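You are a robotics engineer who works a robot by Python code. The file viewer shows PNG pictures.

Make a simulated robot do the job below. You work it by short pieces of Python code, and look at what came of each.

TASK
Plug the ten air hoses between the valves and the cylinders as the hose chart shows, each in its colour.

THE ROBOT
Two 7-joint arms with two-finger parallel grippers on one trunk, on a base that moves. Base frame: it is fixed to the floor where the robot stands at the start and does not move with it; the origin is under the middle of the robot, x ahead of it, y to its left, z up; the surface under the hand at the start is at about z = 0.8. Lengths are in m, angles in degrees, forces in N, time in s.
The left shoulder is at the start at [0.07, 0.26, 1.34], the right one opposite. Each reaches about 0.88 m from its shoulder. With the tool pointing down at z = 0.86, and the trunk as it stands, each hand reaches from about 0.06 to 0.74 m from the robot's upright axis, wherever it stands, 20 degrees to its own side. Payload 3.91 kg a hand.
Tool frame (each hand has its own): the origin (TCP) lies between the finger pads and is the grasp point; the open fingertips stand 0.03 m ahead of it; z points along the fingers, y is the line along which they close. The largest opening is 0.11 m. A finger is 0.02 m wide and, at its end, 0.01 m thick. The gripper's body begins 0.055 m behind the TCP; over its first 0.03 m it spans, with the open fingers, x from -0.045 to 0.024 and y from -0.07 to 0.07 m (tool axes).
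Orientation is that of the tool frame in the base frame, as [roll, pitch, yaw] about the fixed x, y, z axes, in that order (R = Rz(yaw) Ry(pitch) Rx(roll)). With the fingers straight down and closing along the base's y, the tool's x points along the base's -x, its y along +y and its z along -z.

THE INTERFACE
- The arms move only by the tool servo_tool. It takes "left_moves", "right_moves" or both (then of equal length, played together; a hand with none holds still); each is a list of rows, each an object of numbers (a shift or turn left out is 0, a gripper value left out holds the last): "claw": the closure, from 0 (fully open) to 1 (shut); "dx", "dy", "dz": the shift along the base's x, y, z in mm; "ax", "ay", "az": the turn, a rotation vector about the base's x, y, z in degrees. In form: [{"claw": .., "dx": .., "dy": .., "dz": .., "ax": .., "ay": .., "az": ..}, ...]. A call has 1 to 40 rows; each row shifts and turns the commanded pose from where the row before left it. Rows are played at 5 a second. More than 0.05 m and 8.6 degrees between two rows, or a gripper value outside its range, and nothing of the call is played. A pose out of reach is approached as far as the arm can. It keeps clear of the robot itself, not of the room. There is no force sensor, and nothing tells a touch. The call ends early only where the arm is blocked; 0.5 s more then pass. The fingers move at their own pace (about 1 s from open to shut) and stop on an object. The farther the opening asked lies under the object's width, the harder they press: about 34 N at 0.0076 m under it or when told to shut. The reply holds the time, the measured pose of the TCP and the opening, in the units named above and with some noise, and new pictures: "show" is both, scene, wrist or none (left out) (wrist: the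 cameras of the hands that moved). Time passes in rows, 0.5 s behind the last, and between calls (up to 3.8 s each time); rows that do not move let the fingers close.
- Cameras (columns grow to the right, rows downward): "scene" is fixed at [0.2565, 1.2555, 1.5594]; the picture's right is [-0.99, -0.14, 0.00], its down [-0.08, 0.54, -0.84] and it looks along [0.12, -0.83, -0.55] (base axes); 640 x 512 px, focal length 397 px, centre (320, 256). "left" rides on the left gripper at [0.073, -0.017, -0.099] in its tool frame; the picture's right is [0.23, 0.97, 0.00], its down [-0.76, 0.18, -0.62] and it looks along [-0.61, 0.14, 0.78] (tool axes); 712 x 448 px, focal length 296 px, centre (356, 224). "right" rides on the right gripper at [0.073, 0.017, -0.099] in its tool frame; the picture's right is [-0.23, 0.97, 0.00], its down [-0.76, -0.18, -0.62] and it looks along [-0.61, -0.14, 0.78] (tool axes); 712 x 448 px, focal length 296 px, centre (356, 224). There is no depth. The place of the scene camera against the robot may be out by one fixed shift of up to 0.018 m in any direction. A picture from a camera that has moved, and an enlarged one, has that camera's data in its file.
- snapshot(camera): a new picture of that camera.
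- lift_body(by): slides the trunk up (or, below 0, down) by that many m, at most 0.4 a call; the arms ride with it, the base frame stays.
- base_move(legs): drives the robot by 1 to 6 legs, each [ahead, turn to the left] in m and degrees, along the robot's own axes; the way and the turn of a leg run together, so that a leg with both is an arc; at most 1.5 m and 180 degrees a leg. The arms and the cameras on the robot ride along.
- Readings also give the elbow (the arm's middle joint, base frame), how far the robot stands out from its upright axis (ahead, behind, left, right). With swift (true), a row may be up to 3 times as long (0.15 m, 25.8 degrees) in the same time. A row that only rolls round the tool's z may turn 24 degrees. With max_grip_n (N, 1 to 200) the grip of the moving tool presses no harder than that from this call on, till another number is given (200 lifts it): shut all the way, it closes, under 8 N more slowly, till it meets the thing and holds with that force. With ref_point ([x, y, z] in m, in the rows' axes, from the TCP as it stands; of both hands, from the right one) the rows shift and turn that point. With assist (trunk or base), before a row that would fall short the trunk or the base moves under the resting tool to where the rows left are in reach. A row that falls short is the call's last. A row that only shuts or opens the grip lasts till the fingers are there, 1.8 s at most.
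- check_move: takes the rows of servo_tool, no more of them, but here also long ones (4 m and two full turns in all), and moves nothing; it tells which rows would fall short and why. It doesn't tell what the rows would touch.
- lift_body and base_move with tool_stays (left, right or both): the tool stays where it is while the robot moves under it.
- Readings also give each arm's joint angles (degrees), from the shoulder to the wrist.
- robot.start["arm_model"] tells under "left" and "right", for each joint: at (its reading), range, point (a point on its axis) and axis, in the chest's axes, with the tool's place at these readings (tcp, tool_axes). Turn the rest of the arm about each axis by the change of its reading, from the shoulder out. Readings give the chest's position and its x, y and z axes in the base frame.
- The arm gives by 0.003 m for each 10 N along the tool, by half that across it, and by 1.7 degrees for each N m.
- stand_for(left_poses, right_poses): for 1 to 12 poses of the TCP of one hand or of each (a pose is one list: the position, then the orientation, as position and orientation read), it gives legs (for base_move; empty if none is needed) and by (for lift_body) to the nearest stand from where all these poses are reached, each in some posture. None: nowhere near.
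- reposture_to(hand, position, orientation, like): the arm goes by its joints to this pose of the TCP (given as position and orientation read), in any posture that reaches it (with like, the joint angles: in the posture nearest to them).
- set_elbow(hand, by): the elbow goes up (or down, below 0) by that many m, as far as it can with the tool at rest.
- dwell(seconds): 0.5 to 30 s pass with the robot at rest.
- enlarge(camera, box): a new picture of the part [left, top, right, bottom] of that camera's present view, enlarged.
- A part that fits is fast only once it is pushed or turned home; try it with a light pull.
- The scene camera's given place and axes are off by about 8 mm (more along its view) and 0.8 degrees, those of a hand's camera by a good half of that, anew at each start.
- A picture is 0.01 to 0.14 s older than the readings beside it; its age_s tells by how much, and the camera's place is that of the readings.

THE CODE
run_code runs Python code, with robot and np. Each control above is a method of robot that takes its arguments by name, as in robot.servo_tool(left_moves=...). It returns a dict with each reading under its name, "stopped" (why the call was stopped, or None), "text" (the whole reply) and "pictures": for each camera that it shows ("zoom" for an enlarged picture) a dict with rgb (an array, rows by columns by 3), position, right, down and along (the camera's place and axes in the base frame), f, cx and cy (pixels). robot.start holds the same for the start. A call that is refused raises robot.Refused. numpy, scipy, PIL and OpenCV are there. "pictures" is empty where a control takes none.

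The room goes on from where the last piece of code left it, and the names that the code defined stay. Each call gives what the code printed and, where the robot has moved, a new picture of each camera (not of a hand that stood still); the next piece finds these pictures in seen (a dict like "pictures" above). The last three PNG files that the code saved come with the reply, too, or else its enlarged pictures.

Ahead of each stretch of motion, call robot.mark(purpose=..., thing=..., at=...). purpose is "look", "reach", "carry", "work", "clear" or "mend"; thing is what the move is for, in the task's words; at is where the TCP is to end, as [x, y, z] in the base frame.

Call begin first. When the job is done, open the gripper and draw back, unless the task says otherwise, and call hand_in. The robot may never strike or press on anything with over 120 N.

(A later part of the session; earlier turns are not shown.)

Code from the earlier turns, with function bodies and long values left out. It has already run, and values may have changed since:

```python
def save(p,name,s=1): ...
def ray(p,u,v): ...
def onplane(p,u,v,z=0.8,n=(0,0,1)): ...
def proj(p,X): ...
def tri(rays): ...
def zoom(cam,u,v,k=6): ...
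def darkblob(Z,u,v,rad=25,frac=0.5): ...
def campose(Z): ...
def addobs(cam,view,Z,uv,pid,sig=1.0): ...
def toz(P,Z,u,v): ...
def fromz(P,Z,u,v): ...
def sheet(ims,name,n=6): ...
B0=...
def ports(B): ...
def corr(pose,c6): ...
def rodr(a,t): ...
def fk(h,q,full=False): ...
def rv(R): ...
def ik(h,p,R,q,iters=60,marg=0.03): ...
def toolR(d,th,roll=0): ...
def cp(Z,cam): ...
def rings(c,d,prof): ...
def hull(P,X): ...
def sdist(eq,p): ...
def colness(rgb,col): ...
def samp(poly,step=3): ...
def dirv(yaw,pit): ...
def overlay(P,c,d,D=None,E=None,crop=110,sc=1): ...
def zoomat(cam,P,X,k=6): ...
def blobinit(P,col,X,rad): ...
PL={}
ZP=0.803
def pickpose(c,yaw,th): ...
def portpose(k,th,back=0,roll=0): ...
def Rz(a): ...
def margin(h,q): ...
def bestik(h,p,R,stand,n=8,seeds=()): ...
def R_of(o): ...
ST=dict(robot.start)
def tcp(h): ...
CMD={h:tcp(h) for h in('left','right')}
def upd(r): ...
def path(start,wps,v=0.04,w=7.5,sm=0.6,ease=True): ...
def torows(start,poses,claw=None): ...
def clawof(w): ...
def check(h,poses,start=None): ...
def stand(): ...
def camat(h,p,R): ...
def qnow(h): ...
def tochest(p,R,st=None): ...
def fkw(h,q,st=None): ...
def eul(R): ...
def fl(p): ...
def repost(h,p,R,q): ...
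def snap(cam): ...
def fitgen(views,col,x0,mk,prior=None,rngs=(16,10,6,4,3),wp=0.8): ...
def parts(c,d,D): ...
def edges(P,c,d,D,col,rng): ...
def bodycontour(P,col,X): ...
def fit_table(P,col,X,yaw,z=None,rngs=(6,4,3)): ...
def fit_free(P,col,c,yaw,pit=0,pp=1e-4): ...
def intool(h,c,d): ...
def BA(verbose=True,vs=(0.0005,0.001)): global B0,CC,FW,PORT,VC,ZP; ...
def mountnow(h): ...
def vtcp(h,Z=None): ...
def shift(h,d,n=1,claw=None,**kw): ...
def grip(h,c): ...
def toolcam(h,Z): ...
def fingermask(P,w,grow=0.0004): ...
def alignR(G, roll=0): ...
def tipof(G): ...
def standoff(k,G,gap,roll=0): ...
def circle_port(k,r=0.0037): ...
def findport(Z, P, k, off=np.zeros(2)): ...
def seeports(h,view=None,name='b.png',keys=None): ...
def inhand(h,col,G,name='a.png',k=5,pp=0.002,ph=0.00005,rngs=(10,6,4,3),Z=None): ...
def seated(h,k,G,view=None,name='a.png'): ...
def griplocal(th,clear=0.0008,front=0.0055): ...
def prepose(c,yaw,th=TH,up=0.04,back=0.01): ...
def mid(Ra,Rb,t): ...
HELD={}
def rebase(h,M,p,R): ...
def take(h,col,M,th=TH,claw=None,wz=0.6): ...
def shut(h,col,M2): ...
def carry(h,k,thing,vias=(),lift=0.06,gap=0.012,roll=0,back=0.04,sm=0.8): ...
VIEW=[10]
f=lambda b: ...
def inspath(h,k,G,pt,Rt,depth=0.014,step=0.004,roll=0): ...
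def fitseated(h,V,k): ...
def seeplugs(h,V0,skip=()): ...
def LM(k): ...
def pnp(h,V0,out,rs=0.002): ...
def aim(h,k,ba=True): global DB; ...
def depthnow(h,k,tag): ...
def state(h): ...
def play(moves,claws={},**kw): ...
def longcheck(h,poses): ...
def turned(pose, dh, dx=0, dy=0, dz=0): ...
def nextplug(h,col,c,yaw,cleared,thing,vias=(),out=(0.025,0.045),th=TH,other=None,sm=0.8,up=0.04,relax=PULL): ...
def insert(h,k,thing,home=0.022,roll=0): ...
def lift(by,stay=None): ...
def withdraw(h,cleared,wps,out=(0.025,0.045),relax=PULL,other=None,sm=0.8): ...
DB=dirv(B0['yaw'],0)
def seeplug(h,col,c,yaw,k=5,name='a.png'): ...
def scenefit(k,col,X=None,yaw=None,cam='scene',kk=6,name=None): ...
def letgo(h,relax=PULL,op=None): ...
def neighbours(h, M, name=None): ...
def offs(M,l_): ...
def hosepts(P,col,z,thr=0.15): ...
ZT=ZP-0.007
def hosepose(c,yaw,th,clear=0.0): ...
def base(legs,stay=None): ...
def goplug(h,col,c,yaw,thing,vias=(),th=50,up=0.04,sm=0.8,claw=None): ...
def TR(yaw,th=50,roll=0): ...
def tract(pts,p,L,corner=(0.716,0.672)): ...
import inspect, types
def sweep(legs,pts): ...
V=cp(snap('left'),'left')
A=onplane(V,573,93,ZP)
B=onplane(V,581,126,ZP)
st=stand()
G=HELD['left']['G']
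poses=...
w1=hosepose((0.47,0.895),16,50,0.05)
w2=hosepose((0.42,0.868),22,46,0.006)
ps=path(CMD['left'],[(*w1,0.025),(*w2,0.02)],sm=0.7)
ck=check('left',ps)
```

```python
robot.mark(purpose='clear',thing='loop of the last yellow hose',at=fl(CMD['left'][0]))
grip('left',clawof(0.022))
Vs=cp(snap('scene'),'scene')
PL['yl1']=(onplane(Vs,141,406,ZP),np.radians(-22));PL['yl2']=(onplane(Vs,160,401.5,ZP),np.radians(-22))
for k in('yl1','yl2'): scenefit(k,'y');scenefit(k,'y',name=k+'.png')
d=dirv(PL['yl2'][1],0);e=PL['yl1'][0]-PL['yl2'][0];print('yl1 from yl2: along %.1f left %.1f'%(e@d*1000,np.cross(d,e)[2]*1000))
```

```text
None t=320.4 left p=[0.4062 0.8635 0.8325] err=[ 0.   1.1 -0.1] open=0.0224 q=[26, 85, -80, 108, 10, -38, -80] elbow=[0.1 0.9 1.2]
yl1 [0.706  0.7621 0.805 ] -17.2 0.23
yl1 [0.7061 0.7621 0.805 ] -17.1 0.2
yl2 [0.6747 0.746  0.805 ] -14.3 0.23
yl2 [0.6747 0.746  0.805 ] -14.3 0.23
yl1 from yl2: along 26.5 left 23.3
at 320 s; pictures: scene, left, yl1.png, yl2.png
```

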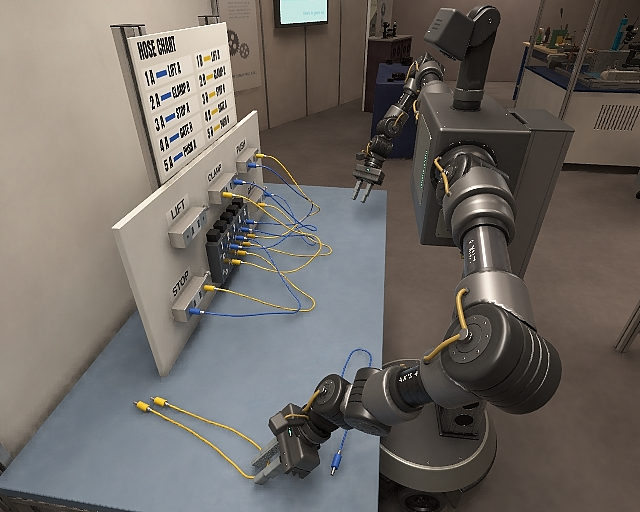

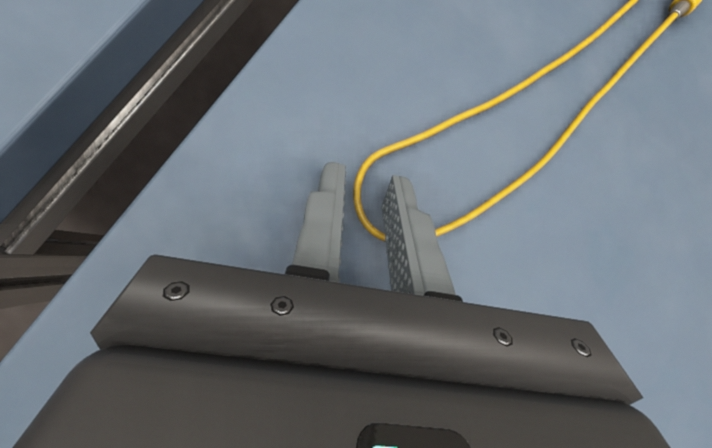

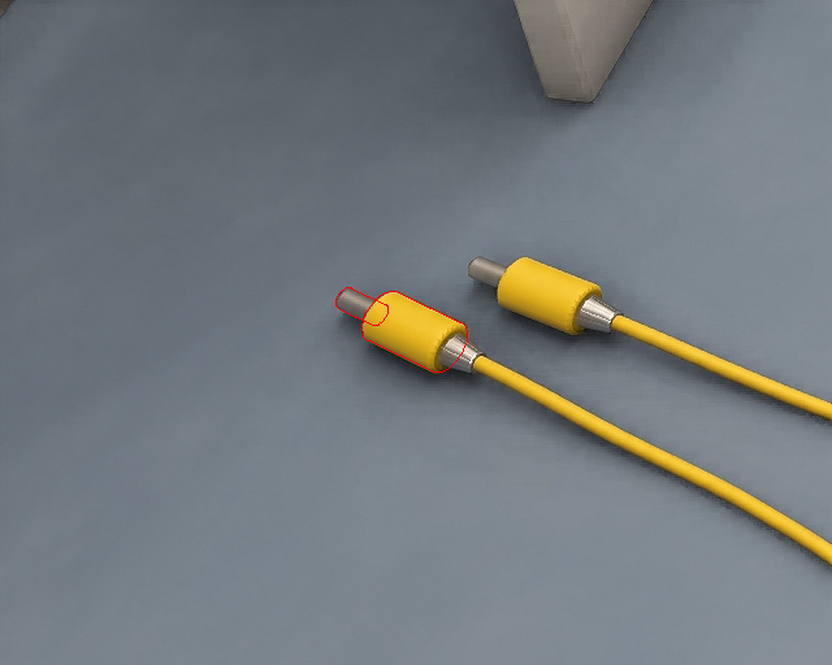

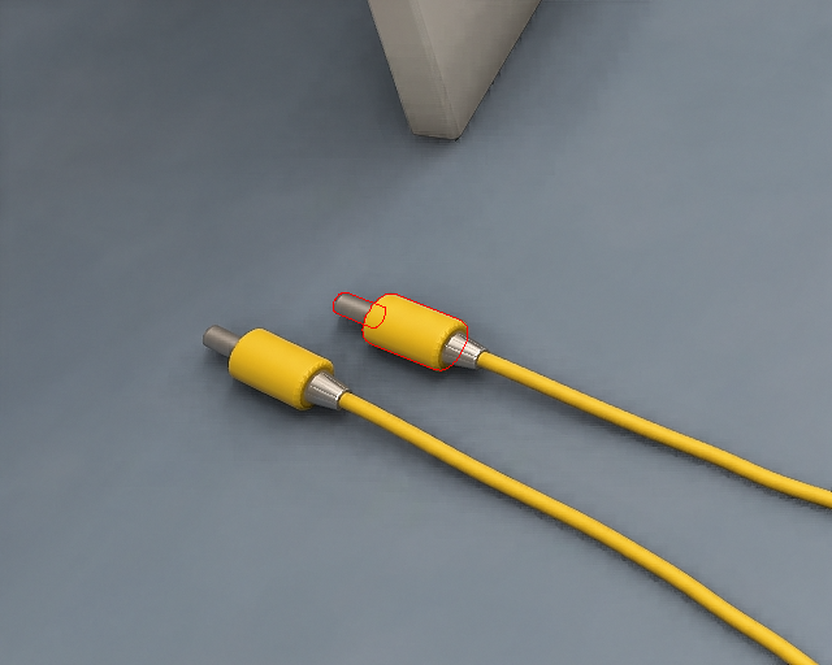

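```python
p,R=CMD['left']
M=goplug('left','y',*PL['yl2'],'yellow plug for 1B',vias=[(p+[0.004,0,0.035],0.05),((0.53,0.81,0.885),0.6)],th=50)
if M: neighbours('left',M)
```

```text
11 every row is in reach
t=323.0 left p=[0.6439 0.7548 0.8659] err=[ 0.3  0.9 -0.4] open=0.0224 q=[51, 61, -72, 78, -19, -7, -103] elbow=[0.23 0.84 1.12]
plug [0.6761 0.7469 0.8051] free-plane z 0.4 yaw -14.3 med 0.25 [161, 97] vtcp-reading [ 0.   0.7 -0.1]
coloured spans across (left +): [(-0.014, []), (-0.006, [(-7, 5)]), (0.002, [(-7, 6), (25, 27)])]
at 323 s; pictures: scene, left, a.png
```

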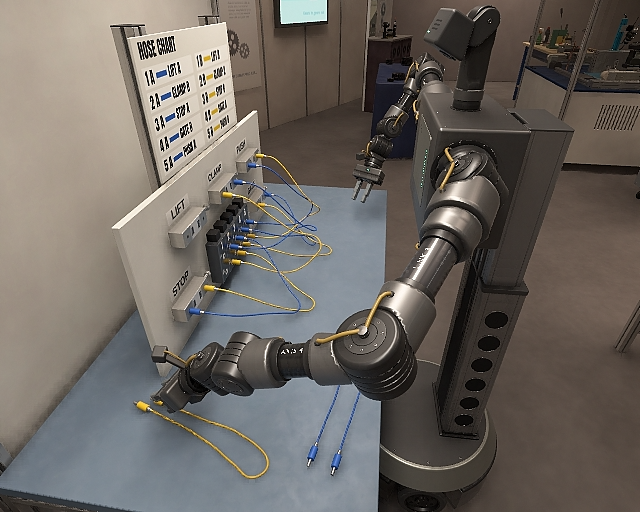

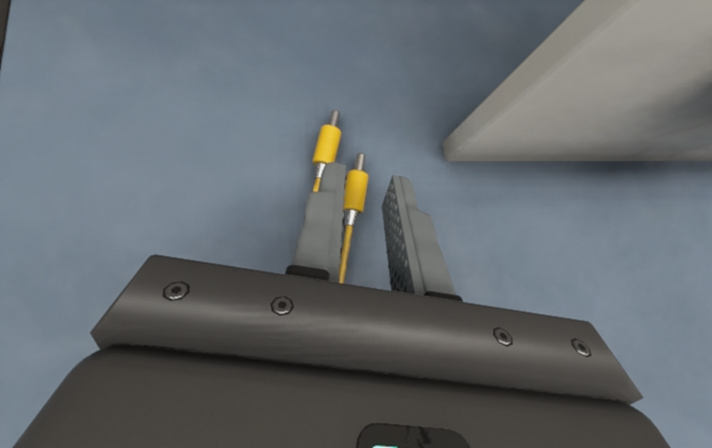

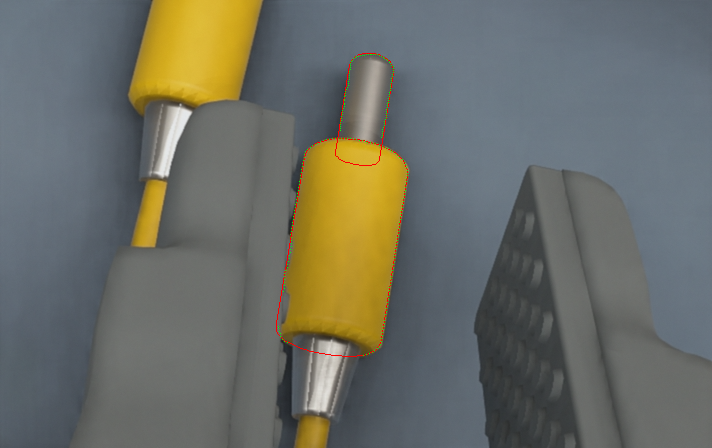

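```python
G=take('left','y',offs(M,-0.0012),th=50)
print({k:np.round(v,4).tolist() for k,v in PORT.items() if k in('1A','1B','2A','2B','STOPA','STOPB','LIFTA','LIFTB','CLAMPA')})
if G is not None: print(standoff('1B',G,0.012,-15)[0])
Vs=cp(snap('scene'),'scene');save(zoomat('scene',Vs,np.array([0.53,0.38,0.92]),3.2),'b.png',1.5)
```

```text
t=324.3 left p=[0.655  0.7504 0.8263] err=[ 1.   0.8 -0.6] open=0.0224 q=[49, 56, -72, 71, -16, -4, -105] elbow=[0.24 0.83 1.1 ]
plug [0.6739 0.7469 0.8051] free-plane z 0.8 yaw -14.4 med 0.23 [197, 110] vtcp-reading [-2.1  0.9 -0.6]
grip error along -0.7 side -0.8 up 0.7 yaw 0.3
None t=324.8 left p=[0.6531 0.7506 0.8262] err=[-0.9  1.  -0.7] open=0.0128 q=[48, 56, -72, 71, -16, -4, -106] elbow=[0.24 0.83 1.1 ]
in hand [-1.73  0.   30.  ] pitch 50.08 yaw -0.19 med 0.24 [79, 121] moved [0.31 0.77 0.38]
{'1A': [0.6535, 0.3388, 0.9232], '1B': [0.6535, 0.3388, 0.8681], '2A': [0.6524, 0.2868, 0.9232], '2B': [0.6524, 0.2868, 0.8681], 'LIFTA': [0.6573, 0.5127, 1.088], 'LIFTB': [0.6554, 0.4227, 1.088], 'CLAMPA': [0.6524, 0.2827, 1.088], 'STOPA': [0.6585, 0.5727, 0.918], 'STOPB': [0.6566, 0.4826, 0.918]}
[0.5927 0.3455 0.888 ]
at 325 s; pictures: scene, left, c.png, b.png
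```

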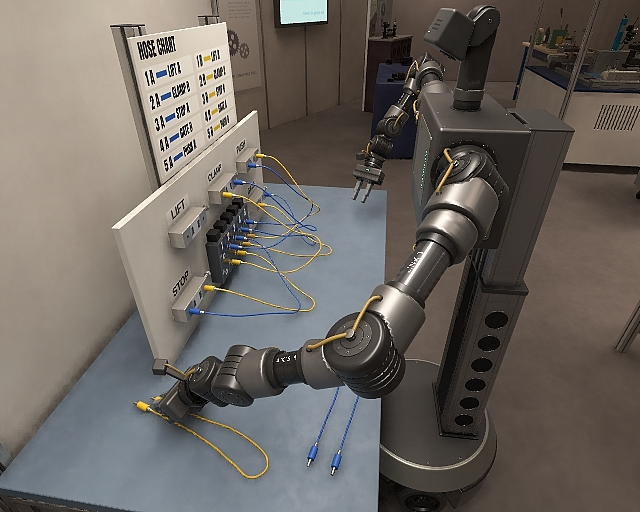

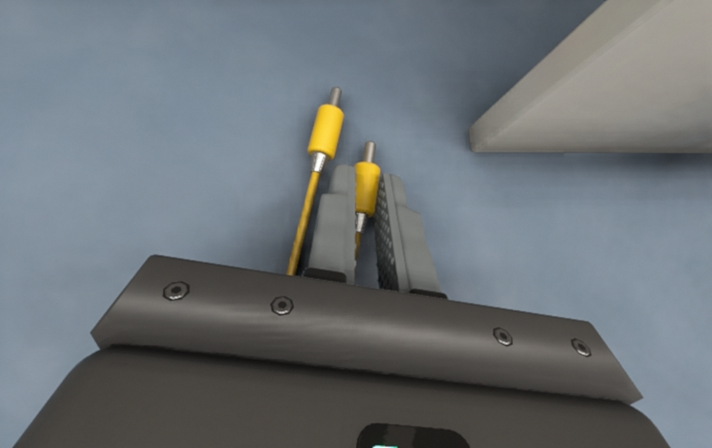

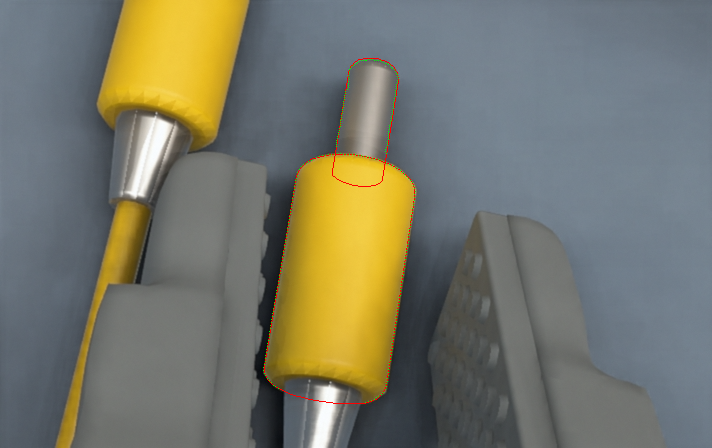

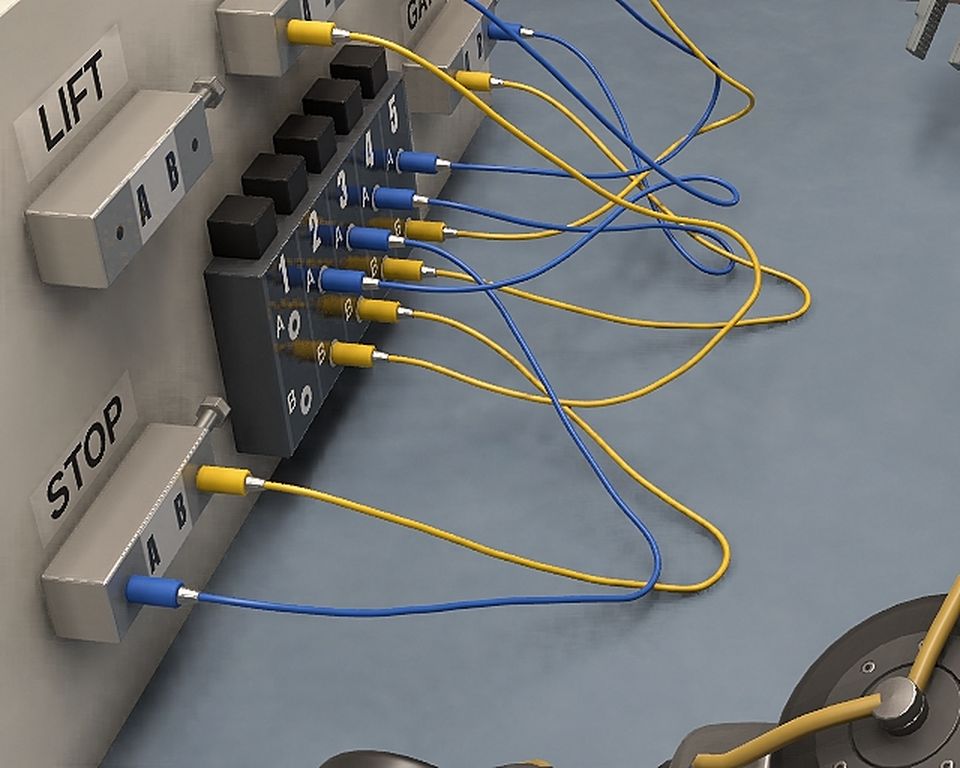

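```python
if carry('left','1B','yellow plug to 1B',[((0.585,0.74,0.93),0.25),((0.535,0.60,0.995),0.6),((0.535,0.46,0.99),0.9),((0.555,0.37,0.935),1.0)],lift=0.04,roll=-15,back=0.02):
    aim('left','1B')
```

```text
19 every row is in reach
t=329.0 left p=[0.593  0.346  0.8866] err=[ 0.3  0.5 -1.4] open=0.0128 q=[65, 26, -94, 104, -27, -63, -49] elbow=[0.39 0.67 1.09]
in hand [-1.79 -0.07 29.92] pitch 49.96 yaw 0.01 med 0.24 [80, 114] moved [0.24 0.7  0.3 ]
Traceback (most recent call last):
  File "code131", line 3, in <module>
    aim('left','1B')
    ~~~^^^^^^^^^^^^^
  File "code52", line 7, in aim
    if ba: BA(verbose=False);DB=dirv(B0['yaw'],0)
           ~~^^^^^^^^^^^^^^^
  File "code31", line 26, in BA
    x0=np.concatenate([[B0[n] for n in names]]+[CC[c] for c in('scene','left','right')]+[np.zeros(6*len(views))]+[FREE[k] for k in fr]+[FW])
                        ~~^^^
KeyError: 'save'
at 329 s; pictures: scene, left, a.png, b.png
```

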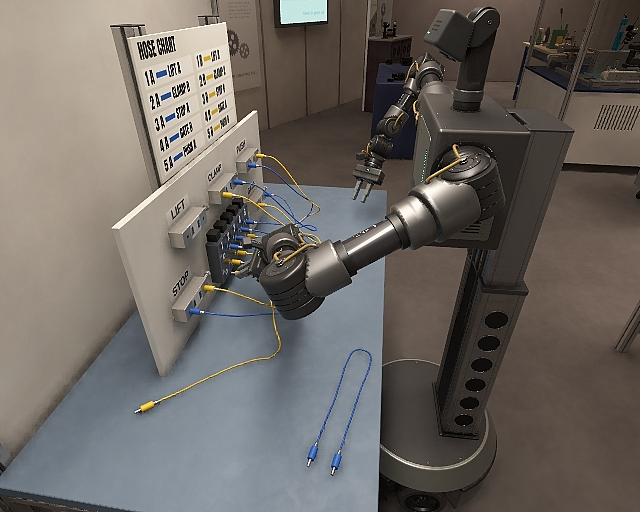

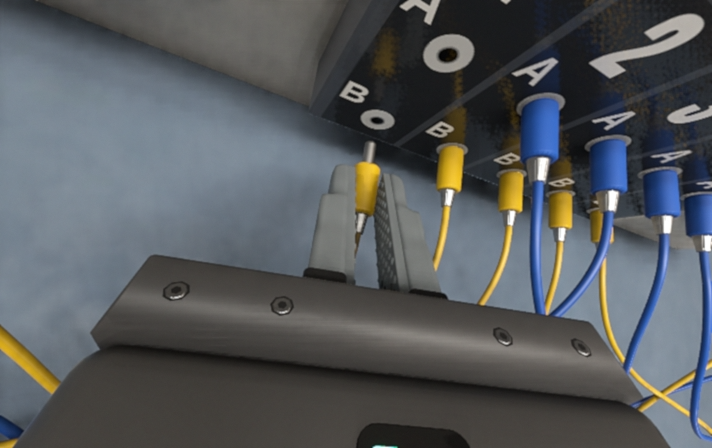

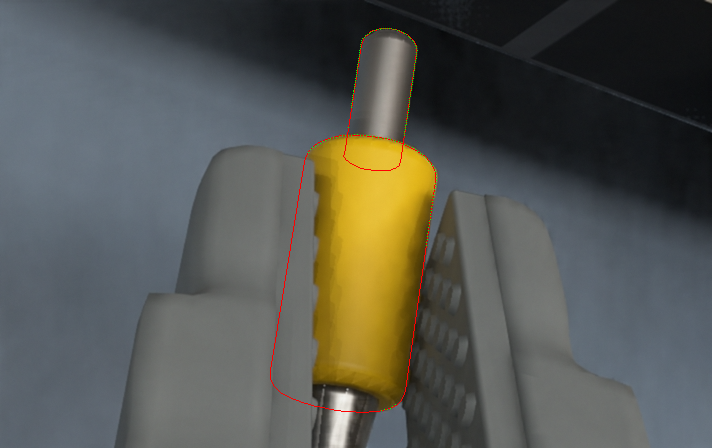

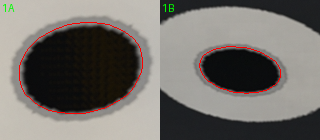

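```python
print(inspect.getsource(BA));print(B0)
import dis
def gl(fn):
    out=set()
    def rec(co):
        for i in dis.get_instructions(co):
            if i.opname=='LOAD_GLOBAL': out.add(i.argval)
        for c_ in co.co_consts:
            if isinstance(c_,types.CodeType): rec(c_)
    rec(fn.__code__);return out
mine={'names','S','Z','V','P','X','A','B','G','W','pts','wp','poses','st','d','e','p','R','fn','k','v','n','HC','sweep','psR','ps','po','upv','p0','R0_','b','cz','ok','legs','r','V0','Vs','Zs','Ps','Xs','pv','Rv','u','o','yw','th','c','pg','Rg','ck','pv2','Rv2','L','p0_','w1','w2','M','Image','inspect','types'}
for nm,fn_ in list(globals().items()):
    if isinstance(fn_,types.FunctionType) and fn_.__code__.co_filename.startswith('code'):
        q_=gl(fn_)&mine
        if q_-{'Image'}: print(nm,q_)
```

```text
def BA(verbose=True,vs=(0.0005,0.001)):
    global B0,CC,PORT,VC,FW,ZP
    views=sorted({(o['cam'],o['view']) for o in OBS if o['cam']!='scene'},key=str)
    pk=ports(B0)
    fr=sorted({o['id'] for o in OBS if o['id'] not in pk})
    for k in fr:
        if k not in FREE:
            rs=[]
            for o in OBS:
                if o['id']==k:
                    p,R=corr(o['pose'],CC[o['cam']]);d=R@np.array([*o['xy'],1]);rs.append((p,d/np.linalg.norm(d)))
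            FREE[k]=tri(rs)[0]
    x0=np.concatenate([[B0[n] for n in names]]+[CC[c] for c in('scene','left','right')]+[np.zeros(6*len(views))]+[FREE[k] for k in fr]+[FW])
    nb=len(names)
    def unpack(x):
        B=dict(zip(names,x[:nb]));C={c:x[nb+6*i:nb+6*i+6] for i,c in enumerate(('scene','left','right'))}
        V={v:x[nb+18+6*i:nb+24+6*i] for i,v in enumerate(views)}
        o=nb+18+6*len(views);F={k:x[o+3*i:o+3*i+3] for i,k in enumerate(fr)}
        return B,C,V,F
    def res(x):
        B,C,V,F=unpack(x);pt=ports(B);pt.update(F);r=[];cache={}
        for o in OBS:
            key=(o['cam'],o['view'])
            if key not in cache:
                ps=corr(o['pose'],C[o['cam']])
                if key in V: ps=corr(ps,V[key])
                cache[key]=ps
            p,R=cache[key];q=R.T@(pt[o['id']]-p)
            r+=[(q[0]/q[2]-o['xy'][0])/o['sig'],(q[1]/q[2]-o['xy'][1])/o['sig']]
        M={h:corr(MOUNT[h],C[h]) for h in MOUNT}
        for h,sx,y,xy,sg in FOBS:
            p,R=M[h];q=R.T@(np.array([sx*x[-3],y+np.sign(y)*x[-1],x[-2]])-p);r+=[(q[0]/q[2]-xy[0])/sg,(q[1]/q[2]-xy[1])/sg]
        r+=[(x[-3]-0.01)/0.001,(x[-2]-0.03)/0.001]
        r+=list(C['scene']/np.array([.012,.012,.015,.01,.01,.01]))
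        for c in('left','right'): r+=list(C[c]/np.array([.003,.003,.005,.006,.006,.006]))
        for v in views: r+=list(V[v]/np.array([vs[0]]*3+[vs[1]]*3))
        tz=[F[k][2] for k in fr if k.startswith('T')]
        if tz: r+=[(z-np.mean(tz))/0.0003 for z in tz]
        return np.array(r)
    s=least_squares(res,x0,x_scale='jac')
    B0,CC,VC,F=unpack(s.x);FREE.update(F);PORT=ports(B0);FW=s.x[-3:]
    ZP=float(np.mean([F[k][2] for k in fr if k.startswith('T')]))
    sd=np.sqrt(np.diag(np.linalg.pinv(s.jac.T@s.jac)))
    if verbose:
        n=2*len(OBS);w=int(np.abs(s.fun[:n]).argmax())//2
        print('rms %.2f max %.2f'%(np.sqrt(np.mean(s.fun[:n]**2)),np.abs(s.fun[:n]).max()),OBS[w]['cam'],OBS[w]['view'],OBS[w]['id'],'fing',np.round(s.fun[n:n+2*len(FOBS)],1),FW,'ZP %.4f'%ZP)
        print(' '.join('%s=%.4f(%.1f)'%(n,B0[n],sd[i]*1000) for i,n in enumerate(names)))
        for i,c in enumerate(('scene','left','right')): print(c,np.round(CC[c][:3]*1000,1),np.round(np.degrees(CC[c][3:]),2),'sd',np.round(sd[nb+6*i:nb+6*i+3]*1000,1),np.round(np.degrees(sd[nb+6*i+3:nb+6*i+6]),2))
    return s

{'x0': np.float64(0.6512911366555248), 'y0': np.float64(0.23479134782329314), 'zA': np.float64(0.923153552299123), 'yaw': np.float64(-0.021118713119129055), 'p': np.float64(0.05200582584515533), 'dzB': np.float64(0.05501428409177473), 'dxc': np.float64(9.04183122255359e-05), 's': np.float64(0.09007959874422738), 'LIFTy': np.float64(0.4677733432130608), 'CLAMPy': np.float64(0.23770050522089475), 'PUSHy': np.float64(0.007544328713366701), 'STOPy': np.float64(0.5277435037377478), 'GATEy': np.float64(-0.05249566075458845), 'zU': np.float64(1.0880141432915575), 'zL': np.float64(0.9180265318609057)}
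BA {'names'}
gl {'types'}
at 329 s; pictures: none, as the robot has not moved
```

```python
names=list(B0.keys())
aim('left','1B');print(PORT['1B'],ZP,DB)
```

```text
in hand [-1.79 -0.07 29.92] pitch 49.96 yaw 0.01 med 0.24 [80, 114] moved [0.24 0.7  0.3 ]
pnp 1A 1B P4A P5B P3B P2A P4B P2B P3A shift [-0.5  0.3 -0.3] rot [-0.01  0.01  0.01] res 0.7
tip-port mm [-12.98   1.51  -1.17] axis err deg [-0.   -0.11  0.17] target seen True
[0.6535 0.3387 0.8683] 0.8051456647672856 [ 0.9998 -0.0213  0.    ]
at 329 s; pictures: a.png, b.png
```

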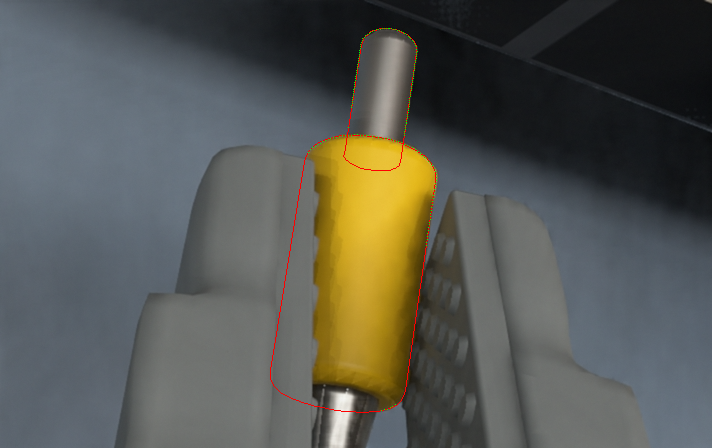

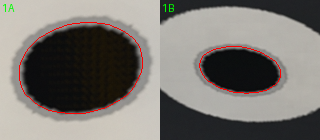

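```python
print(insert('left','1B','yellow plug into 1B',roll=-15))
```

```text
tip-port mm [-12.98   1.51  -1.17] turn [-0.11 -0.11  0.17]
t=330.6 left p=[0.6127 0.3445 0.8889] err=[-0.9  0.8 -0.2] open=0.0128 q=[66, 25, -94, 100, -26, -60, -51] elbow=[0.39 0.66 1.1 ]
pnp 1A P4A P5B P3B P2A P4B P2B P3A shift [0.7 0.2 0.4] rot [ 0.05 -0.   -0.  ] res 3.3
in hand [-1.79  0.   29.93] pitch 49.93 yaw -0.14 med 0.25 [78, 40] moved [0.   0.07 0.01]
== in depth 7.39 side 0.14 up 0.65
t=331.8 left p=[0.6198 0.3441 0.8902] err=[-7.8  0.7  1.1] open=0.0127 q=[66, 24, -93, 98, -26, -59, -51] elbow=[0.39 0.65 1.1 ]
pnp 1A P4A P3B P2A P4B P2B P3A shift [ 1.5 -0.   1.3] rot [-0.05 -0.04  0.04] res 0.4
in hand [-1.9   0.05 29.81] pitch 49.96 yaw 0.01 med 0.23 [75, 2] moved [-0.11  0.12 -0.12]
== home depth 13.97 side 0.14 up 0.54
t=332.4 left p=[0.6195 0.344  0.8897] err=[2.3 0.4 0.6] open=0.0121 q=[66, 25, -94, 99, -25, -60, -52] elbow=[0.39 0.66 1.1 ]
pnp 1A P4A P3B P2A P4B P2B P3A shift [0.5 0.7 0.4] rot [-0.01  0.01  0.  ] res 0.4
in hand [-1.89  0.08 29.82] pitch 49.96 yaw 0.06 med 0.24 [75, 0] moved [-0.09  0.15 -0.1 ]
== pull depth 13.98 side 0.27 up 0.77
True
at 332 s; pictures: scene, left, a.png
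```

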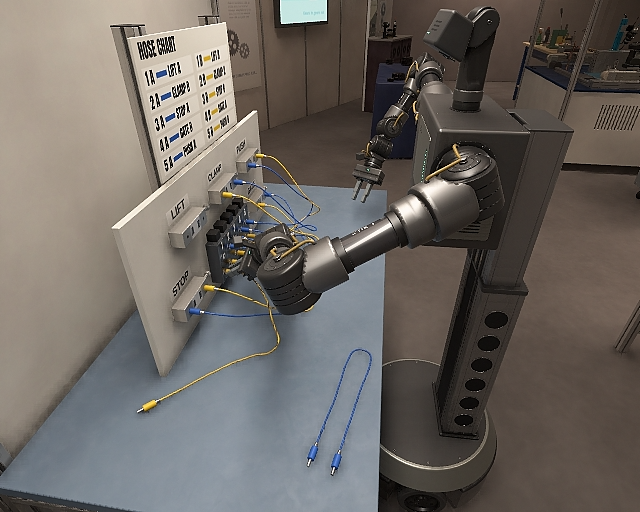

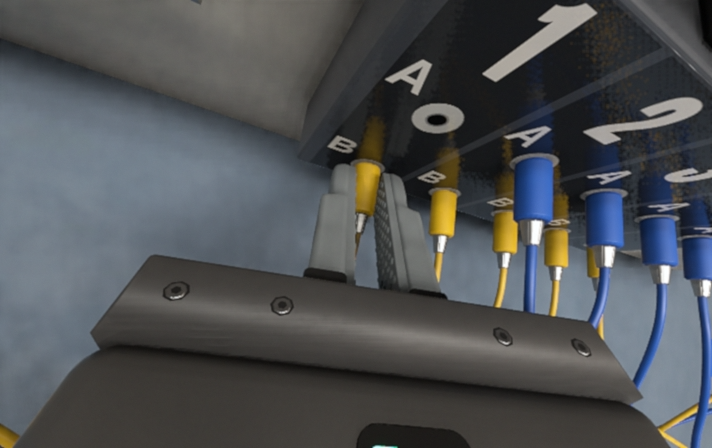

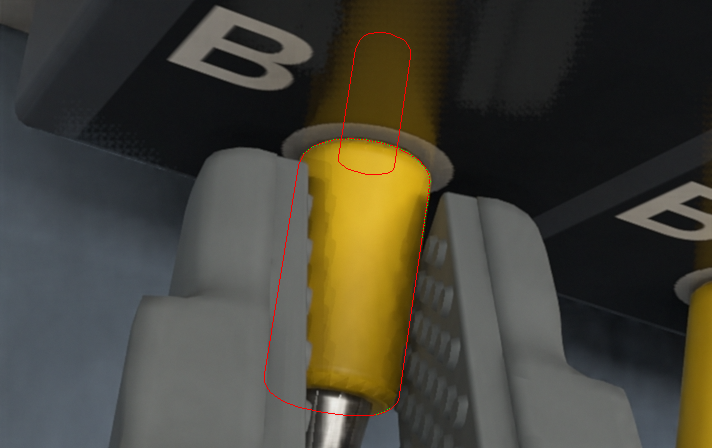

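```python
Vs=cp(snap('scene'),'scene')
PL['yl1']=(onplane(Vs,148,406.5,ZP),np.radians(35))
scenefit('yl1','y');scenefit('yl1','y',name='a.png');scenefit('b1','b');scenefit('b2','b',name='b.png')
G=HELD['left']['G'];st=stand()
poses={'yl1':pickpose(*PL['yl1'],50),'b1':pickpose(*PL['b1'],50),'b2':pickpose([0.305,0.77,ZP],np.radians(110),50),'b2_40':pickpose([0.305,0.77,ZP],np.radians(110),40),'b2_30':pickpose([0.305,0.77,ZP],np.radians(110),30),
 '1A':standoff('1A',G,0,-15),'LB':standoff('LIFTB',G,0,-15),'LA':standoff('LIFTA',G,0,-15)}
for th_ in(40,30):
    poses['LA%d'%th_]=standoff('LIFTA',griplocal(th_),0,-15)
for k,(p,R) in poses.items():
    o=[]
    for cz in(1.36,1.39,1.42):
        b=bestik('left',p,R,(st[0],st[1],st[2],cz),8);o.append(None if b is None else (round(float(b[0])),np.degrees(b[1]).round().astype(int).tolist()))
    print(k,o)
```

```text
yl1 [0.6939 0.7581 0.8051] 46.2 0.39
yl1 [0.6939 0.758  0.8051] 46.2 0.38
b1 [0.3284 0.8184 0.8051] 78.0 0.31
b2 [0.2816 0.8285 0.8051] 78.0 0.25
yl1 [(39, [47, 27, -74, 41, -6, -48, -71]), (23, [44, 19, -66, 25, 3, -40, -85]), None]
b1 [(22, [5, 52, -43, 99, -46, -93, -12]), (27, [13, 52, -58, 92, -46, -88, -4]), (29, [6, 44, -66, 83, 55, -81, -91])]
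b2 [(3, [66, 26, -140, 85, -81, -19, 96]), (6, [63, 24, -141, 78, -77, -19, 93]), (6, [56, 24, -134, 68, -78, -22, 86])]
b2_40 [(6, [67, 37, -131, 92, -78, -27, 90]), (12, [65, 33, -135, 86, -72, -25, 88]), (16, [-1, 34, -33, 87, 20, -99, -61])]
b2_30 [(12, [66, 47, -124, 98, -72, -31, 80]), (16, [62, 45, -124, 92, -68, -31, 76]), (21, [60, 42, -125, 86, -63, -30, 74])]
1A [(29, [18, 7, -37, 94, 10, -57, -143]), (32, [19, 9, -42, 90, 10, -53, -138]), (42, [33, 19, -68, 85, 9, -50, -109])]
LB [(29, [75, 37, -83, 114, -55, -54, -30]), (29, [54, 35, -60, 112, -55, -60, -50]), (34, [78, 36, -103, 110, -30, -54, -40])]
LA [(29, [59, 49, -61, 115, -53, -48, -51]), (32, [50, 47, -55, 112, -47, -49, -61]), (34, [49, 48, -62, 110, -36, -49, -67])]
LA40 [(29, [79, 49, -82, 110, -55, -33, -38]), (29, [68, 48, -73, 108, -55, -36, -45]), (30, [58, 46, -64, 106, -54, -39, -53])]
LA30 [(29, [91, 45, -97, 104, -55, -17, -34]), (29, [100, 42, -118, 104, -39, -16, -31]), (29, [76, 45, -85, 100, -55, -24, -43])]
at 332 s; pictures: a.png, b.png
```

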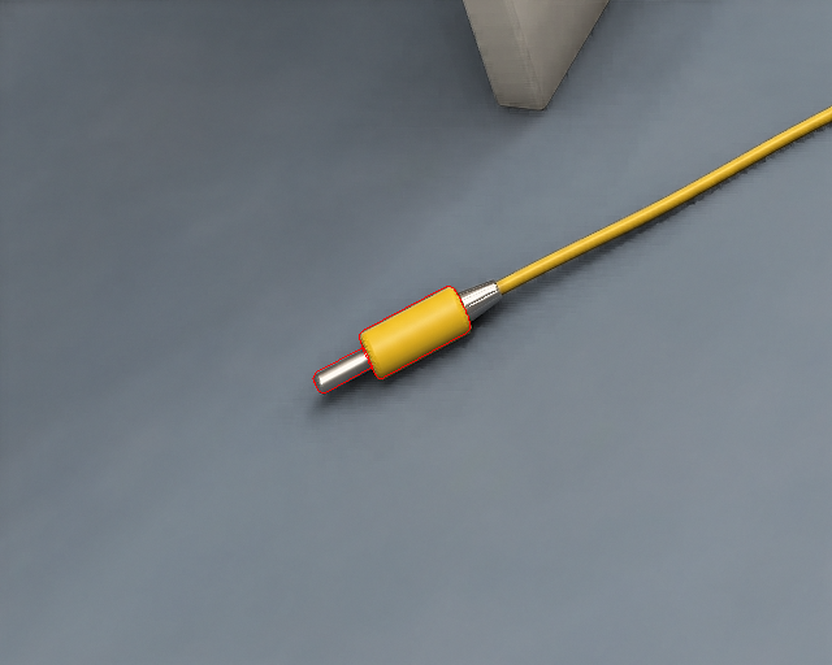

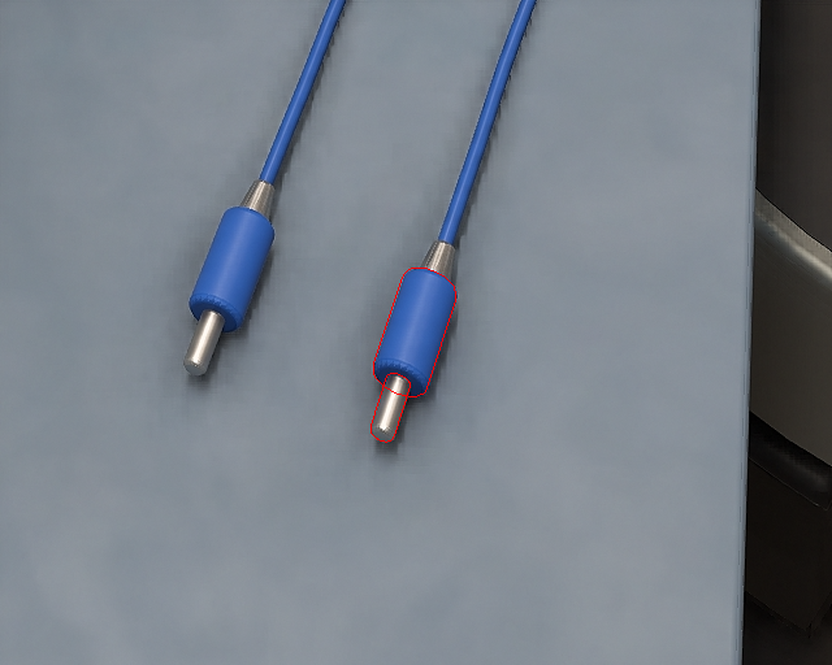

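```python
M=None
if withdraw('left','yellow plug in 1B',[((0.55,0.385,0.945),TR(4,50,-8))],out=(0.025,0.035),sm=0.7):
    robot.mark(purpose='reach',thing='blue plug for 1A',at=fl(pickpose(*PL['b1'],50)[0]))
    lift(1.40-ST['chest position'][2])
    M=goplug('left','b',*PL['b1'],'blue plug for 1A',vias=[((0.46,0.58,1.04),0.4),((0.36,0.74,0.93),0.85)],th=50)
```

```text
6 every row is in reach
t=335.1 left p=[0.5516 0.3861 0.9447] err=[ 1.6  1.1 -0.3] open=0.0303 q=[89, 14, -112, 117, -83, -61, 28] elbow=[0.44 0.59 1.22]
lift None [-0.0004, 0.2637, 1.3997] [-0.91, 0.03]
t=337.8 left p=[0.5517 0.3852 1.1034] err=[0. 0. 0.] open=0.0303 q=[89, 13, -112, 117, -83, -60, 28] elbow=[0.44 0.59 1.38]
t=337.8 right p=[ 0.2848 -0.1512  1.0781] err=[0. 0. 0.] open=0.0295 q=[10, 106, -64, 130, -6, 9, -132] elbow=[ 0.08 -0.37  1.48]
16 left hand would fall short: row 5, 6, 7, 8, 9, 10, 11, 12, 13, 14, 16 (row 5: joint 3, 5 at its end (1 is at the shoulder); short by 0.031 m and 4.0 degrees; another posture of the arm reaches the last pose; with assist the robot looks for a place from which the rows are in reach)
at 338 s; pictures: scene, right, left
```

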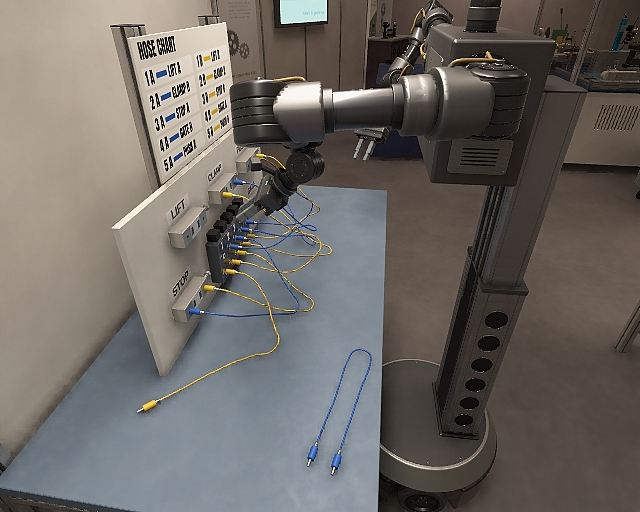

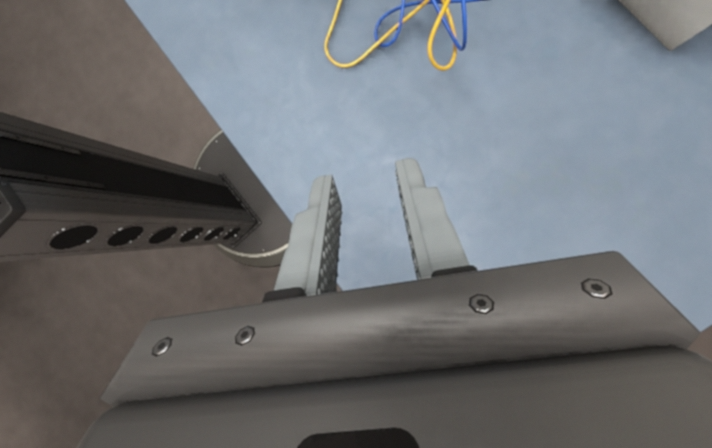

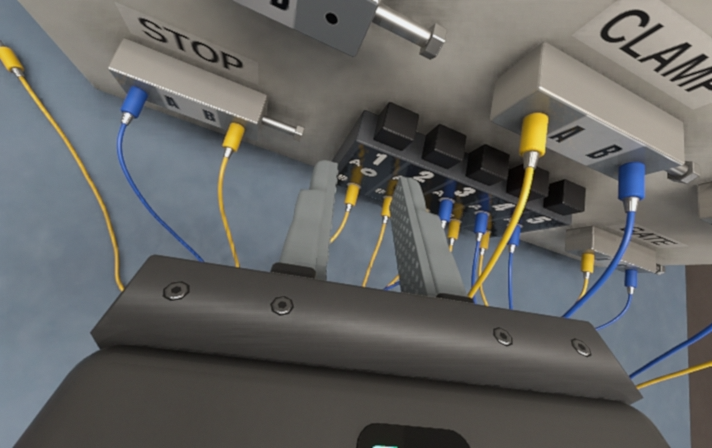

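```python
pp_,Rp=prepose(*PL['b1'],50,0.04);pg_,_=pickpose(*PL['b1'],50)
def trypath(vias,extra=[]):
    ps=path(CMD['left'],[(np.array(p,float),R) for p,R in vias]+[(pp_,Rp,0.035)],sm=0.8)
    return ps,check('left',(ps+[(pg_,Rp)]+extra)[:40])
cands={'a':[((0.50,0.58,1.04),TR(0,50,-5)),((0.40,0.76,0.94),TR(25))],
'b':[((0.52,0.58,1.03),TR(4,50,0)),((0.42,0.76,0.94),TR(35))],
'c':[((0.46,0.58,1.04),TR(4,50,0)),((0.36,0.74,0.93),TR(35))],
'd':[((0.46,0.58,1.04),TR(-5,50,0)),((0.36,0.76,0.93),TR(15))],
'e':[((0.48,0.58,1.02),TR(10,60,-10)),((0.38,0.76,0.93),TR(40,55))],
'f':[((0.55,0.58,1.02),TR(5,50,0)),((0.46,0.78,0.94),TR(40,50))],
'g':[((0.48,0.58,1.02),TR(10,35,0)),((0.38,0.76,0.93),TR(40,40))]}
for k,v in cands.items():
    ps,ck=trypath(v);print(k,len(ps),ck[:170])
```

```text
a 21 every row is in reach
b 20 every row is in reach
c 20 every row is in reach
d 23 every row is in reach
e 19 left hand would fall short: row 5, 6, 7, 8, 9, 10, 11, 12, 13, 14, 15, 16, 17, 18 (row 5: joint 3, 5 at its end (1 is at the shoulder); short by 0.038 m and 2.0 degrees; 
f 19 every row is in reach
g 19 every row is in reach
at 338 s; pictures: scene
```

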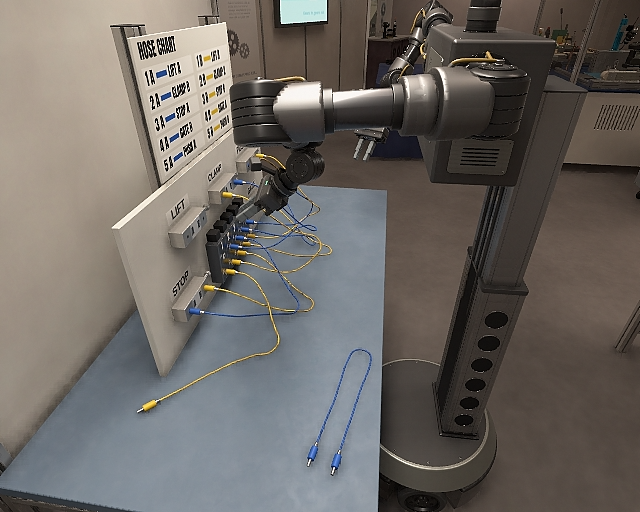

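```python
pe,Re=standoff('1A',HELD['left']['G'],0.0,-15)
back=[(pg_+[0,0,0.05],Rp),(np.array([0.42,0.72,0.96]),TR(40)),(np.array([0.50,0.56,1.02]),TR(12,50,-8)),(np.array([0.545,0.40,0.99]),Re),(pe,Re)]
res={}
for k in('b','c','g'):
    res[k]=longcheck('left',[(np.array(p,float),R) for p,R in cands[k]]+[(pp_,Rp),(pg_,Rp)]+back);print(k,res[k][:200])
good=[k for k in res if res[k].startswith('every')]
if good: M=goplug('left','b',*PL['b1'],'blue plug for 1A',vias=cands[good[0]],th=50)
```

```text
b every row is in reach
c every row is in reach
g every row is in reach
20 every row is in reach
t=342.1 left p=[0.3201 0.7874 0.8662] err=[-1.6  0.4 -0.2] open=0.0303 q=[19, 55, -86, 100, 48, -95, -74] elbow=[0.14 0.82 1.17]
plug [0.3279 0.8201 0.8051] free-plane z -0.1 yaw 77.9 med 0.18 [170, 87] vtcp-reading [-1.3 -0.1  0.2]
at 342 s; pictures: scene, left, a.png
```

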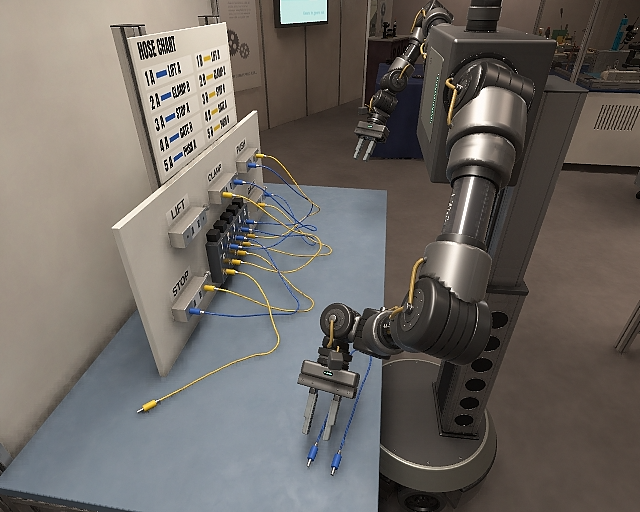

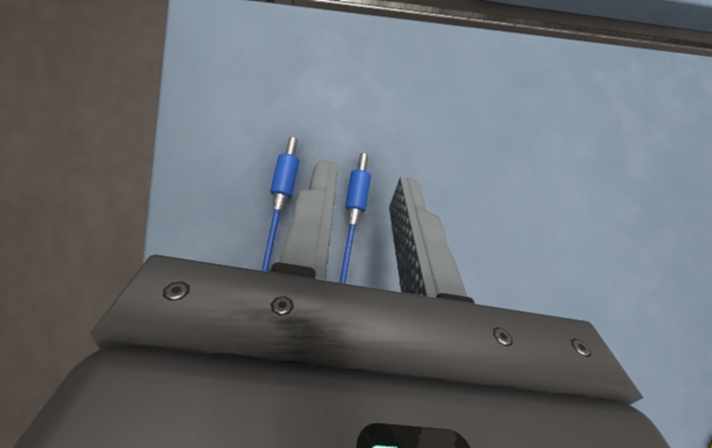

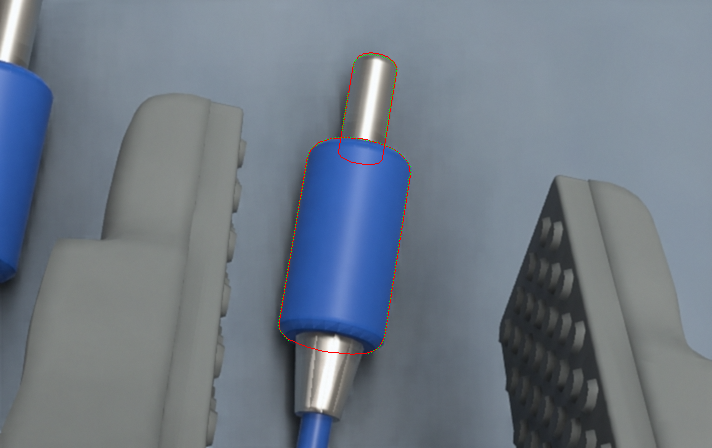

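```python
G=take('left','b',M,th=50)
if G is not None and carry('left','1A','blue plug to 1A',[((0.43,0.75,0.93),TR(45)),((0.51,0.59,1.01),TR(12,50,-8)),((0.54,0.43,1.005),TR(0,50,-15))],lift=0.04,roll=-15,back=0.025):
    aim('left','1A')
```

```text
t=343.4 left p=[0.3229 0.7983 0.8265] err=[-3.2  0.1  0.1] open=0.0303 q=[10, 50, -73, 90, 46, -86, -78] elbow=[0.12 0.8  1.14]
plug [0.327  0.8199 0.8046] free-plane z -0.2 yaw 77.9 med 0.23 [196, 102] vtcp-reading [-0.8  0.5 -0.8]
grip error along -0.4 side 0.3 up 0.3 yaw -0.0
None t=344.2 left p=[0.3232 0.7985 0.8265] err=[-2.9  0.3  0.1] open=0.0124 q=[10, 50, -74, 90, 46, -87, -78] elbow=[0.12 0.8  1.14]
in hand [-2.25 -0.05 29.98] pitch 50.07 yaw -0.18 med 0.21 [77, 113] moved [-0.12 -0.33 -0.14]
22 every row is in reach
t=349.0 left p=[0.5897 0.3448 0.9444] err=[-3.4 -0.7  0.9] open=0.0125 q=[50, 24, -94, 91, 5, -57, -80] elbow=[0.34 0.65 1.17]
in hand [-2.23 -0.04 29.99] pitch 49.97 yaw -0.34 med 0.24 [76, 123] moved [-0.11 -0.33 -0.13]
pnp 1A P4A P5B P3B P2A PGATEA P1B P4B P3A P5A shift [ 1.3 -0.6  0.8] rot [ 0.04 -0.05  0.01] res 2.5
tip-port mm [-15.33   1.46  -0.1 ] axis err deg [-0.   -0.19 -0.31] target seen True
at 349 s; pictures: scene, left, c.png, a.png, b.png
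```

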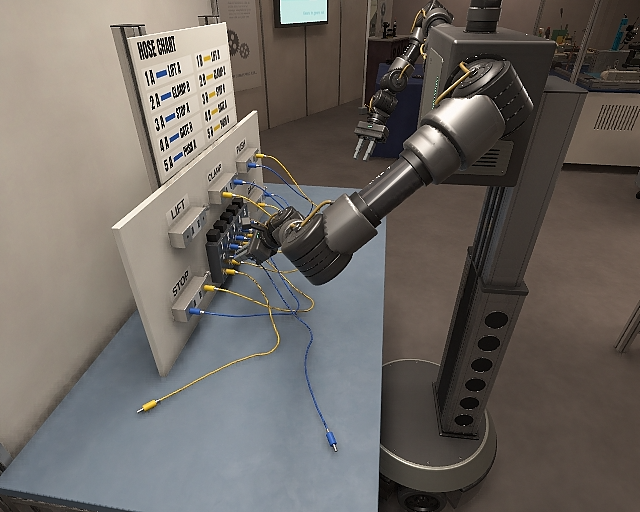

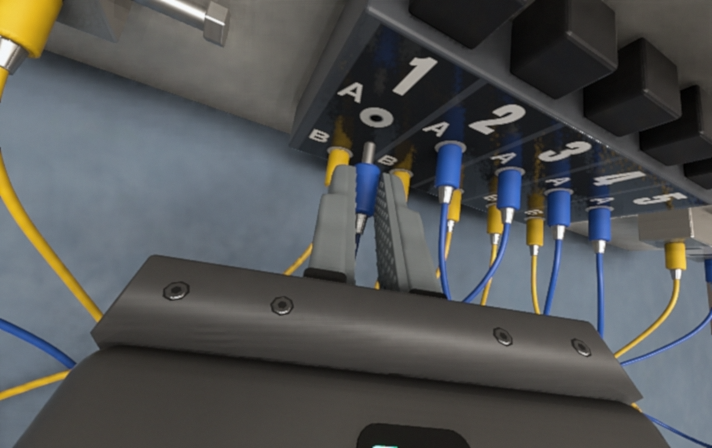

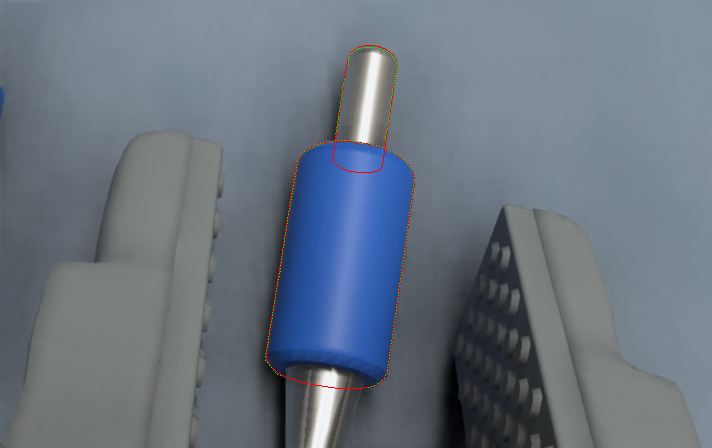

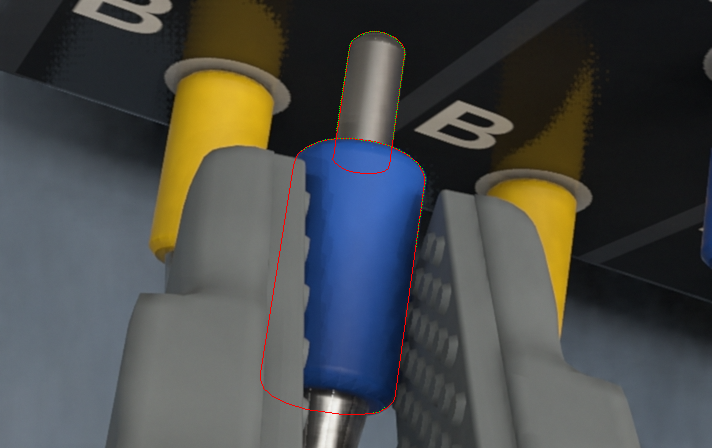

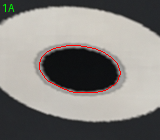

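```python
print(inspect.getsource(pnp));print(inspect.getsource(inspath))
H=HELD['left'];VIEW[0]+=1
V0,out=seeports('left',view=VIEW[0],keys=['1A']);sp=seeplugs('left',V0)
for drop in([],['P1B'],['P1B','PGATEA'],['P1B','PGATEA','P5B','P4B']):
    pt,Rt=pnp('left',V0,out+[o for o in sp if o[0] not in drop]);print(drop,np.round((pt+Rt@tipof(H['G'])-PORT['1A'])*1000,2))
```

```text
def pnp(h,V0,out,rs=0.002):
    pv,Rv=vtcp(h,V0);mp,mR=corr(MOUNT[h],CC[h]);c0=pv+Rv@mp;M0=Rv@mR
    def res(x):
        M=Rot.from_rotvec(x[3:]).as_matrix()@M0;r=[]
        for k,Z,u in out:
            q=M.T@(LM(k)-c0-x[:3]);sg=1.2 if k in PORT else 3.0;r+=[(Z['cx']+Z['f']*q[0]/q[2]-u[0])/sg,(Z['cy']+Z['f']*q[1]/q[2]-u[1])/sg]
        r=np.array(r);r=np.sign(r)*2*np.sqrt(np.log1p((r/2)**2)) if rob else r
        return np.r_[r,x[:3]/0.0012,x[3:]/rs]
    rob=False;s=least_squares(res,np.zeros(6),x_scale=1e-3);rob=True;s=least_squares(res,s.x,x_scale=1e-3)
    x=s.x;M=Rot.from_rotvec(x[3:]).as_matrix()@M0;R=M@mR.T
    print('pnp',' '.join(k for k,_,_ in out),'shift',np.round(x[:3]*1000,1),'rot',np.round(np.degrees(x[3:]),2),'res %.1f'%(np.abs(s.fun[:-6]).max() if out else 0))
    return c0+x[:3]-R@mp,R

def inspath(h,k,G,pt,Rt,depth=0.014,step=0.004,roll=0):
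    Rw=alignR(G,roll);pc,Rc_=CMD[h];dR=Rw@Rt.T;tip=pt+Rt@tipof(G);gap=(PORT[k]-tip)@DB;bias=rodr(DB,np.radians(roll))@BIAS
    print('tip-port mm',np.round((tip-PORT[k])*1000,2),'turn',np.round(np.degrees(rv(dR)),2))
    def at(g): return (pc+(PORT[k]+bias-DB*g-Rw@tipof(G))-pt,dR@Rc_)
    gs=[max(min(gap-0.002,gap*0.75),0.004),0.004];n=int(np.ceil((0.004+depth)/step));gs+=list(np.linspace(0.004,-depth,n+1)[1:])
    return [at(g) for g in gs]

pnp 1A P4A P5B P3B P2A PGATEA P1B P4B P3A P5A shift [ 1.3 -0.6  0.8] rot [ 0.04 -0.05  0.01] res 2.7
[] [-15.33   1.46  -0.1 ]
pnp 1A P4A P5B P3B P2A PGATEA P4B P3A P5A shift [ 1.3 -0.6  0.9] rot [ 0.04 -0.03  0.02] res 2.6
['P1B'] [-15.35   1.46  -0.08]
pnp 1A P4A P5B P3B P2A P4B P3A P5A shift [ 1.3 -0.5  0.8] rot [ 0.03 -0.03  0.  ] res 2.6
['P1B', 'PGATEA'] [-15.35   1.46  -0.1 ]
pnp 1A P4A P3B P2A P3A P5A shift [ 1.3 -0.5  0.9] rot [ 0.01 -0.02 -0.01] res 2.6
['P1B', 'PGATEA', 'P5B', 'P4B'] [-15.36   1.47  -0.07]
at 349 s; pictures: b.png
```

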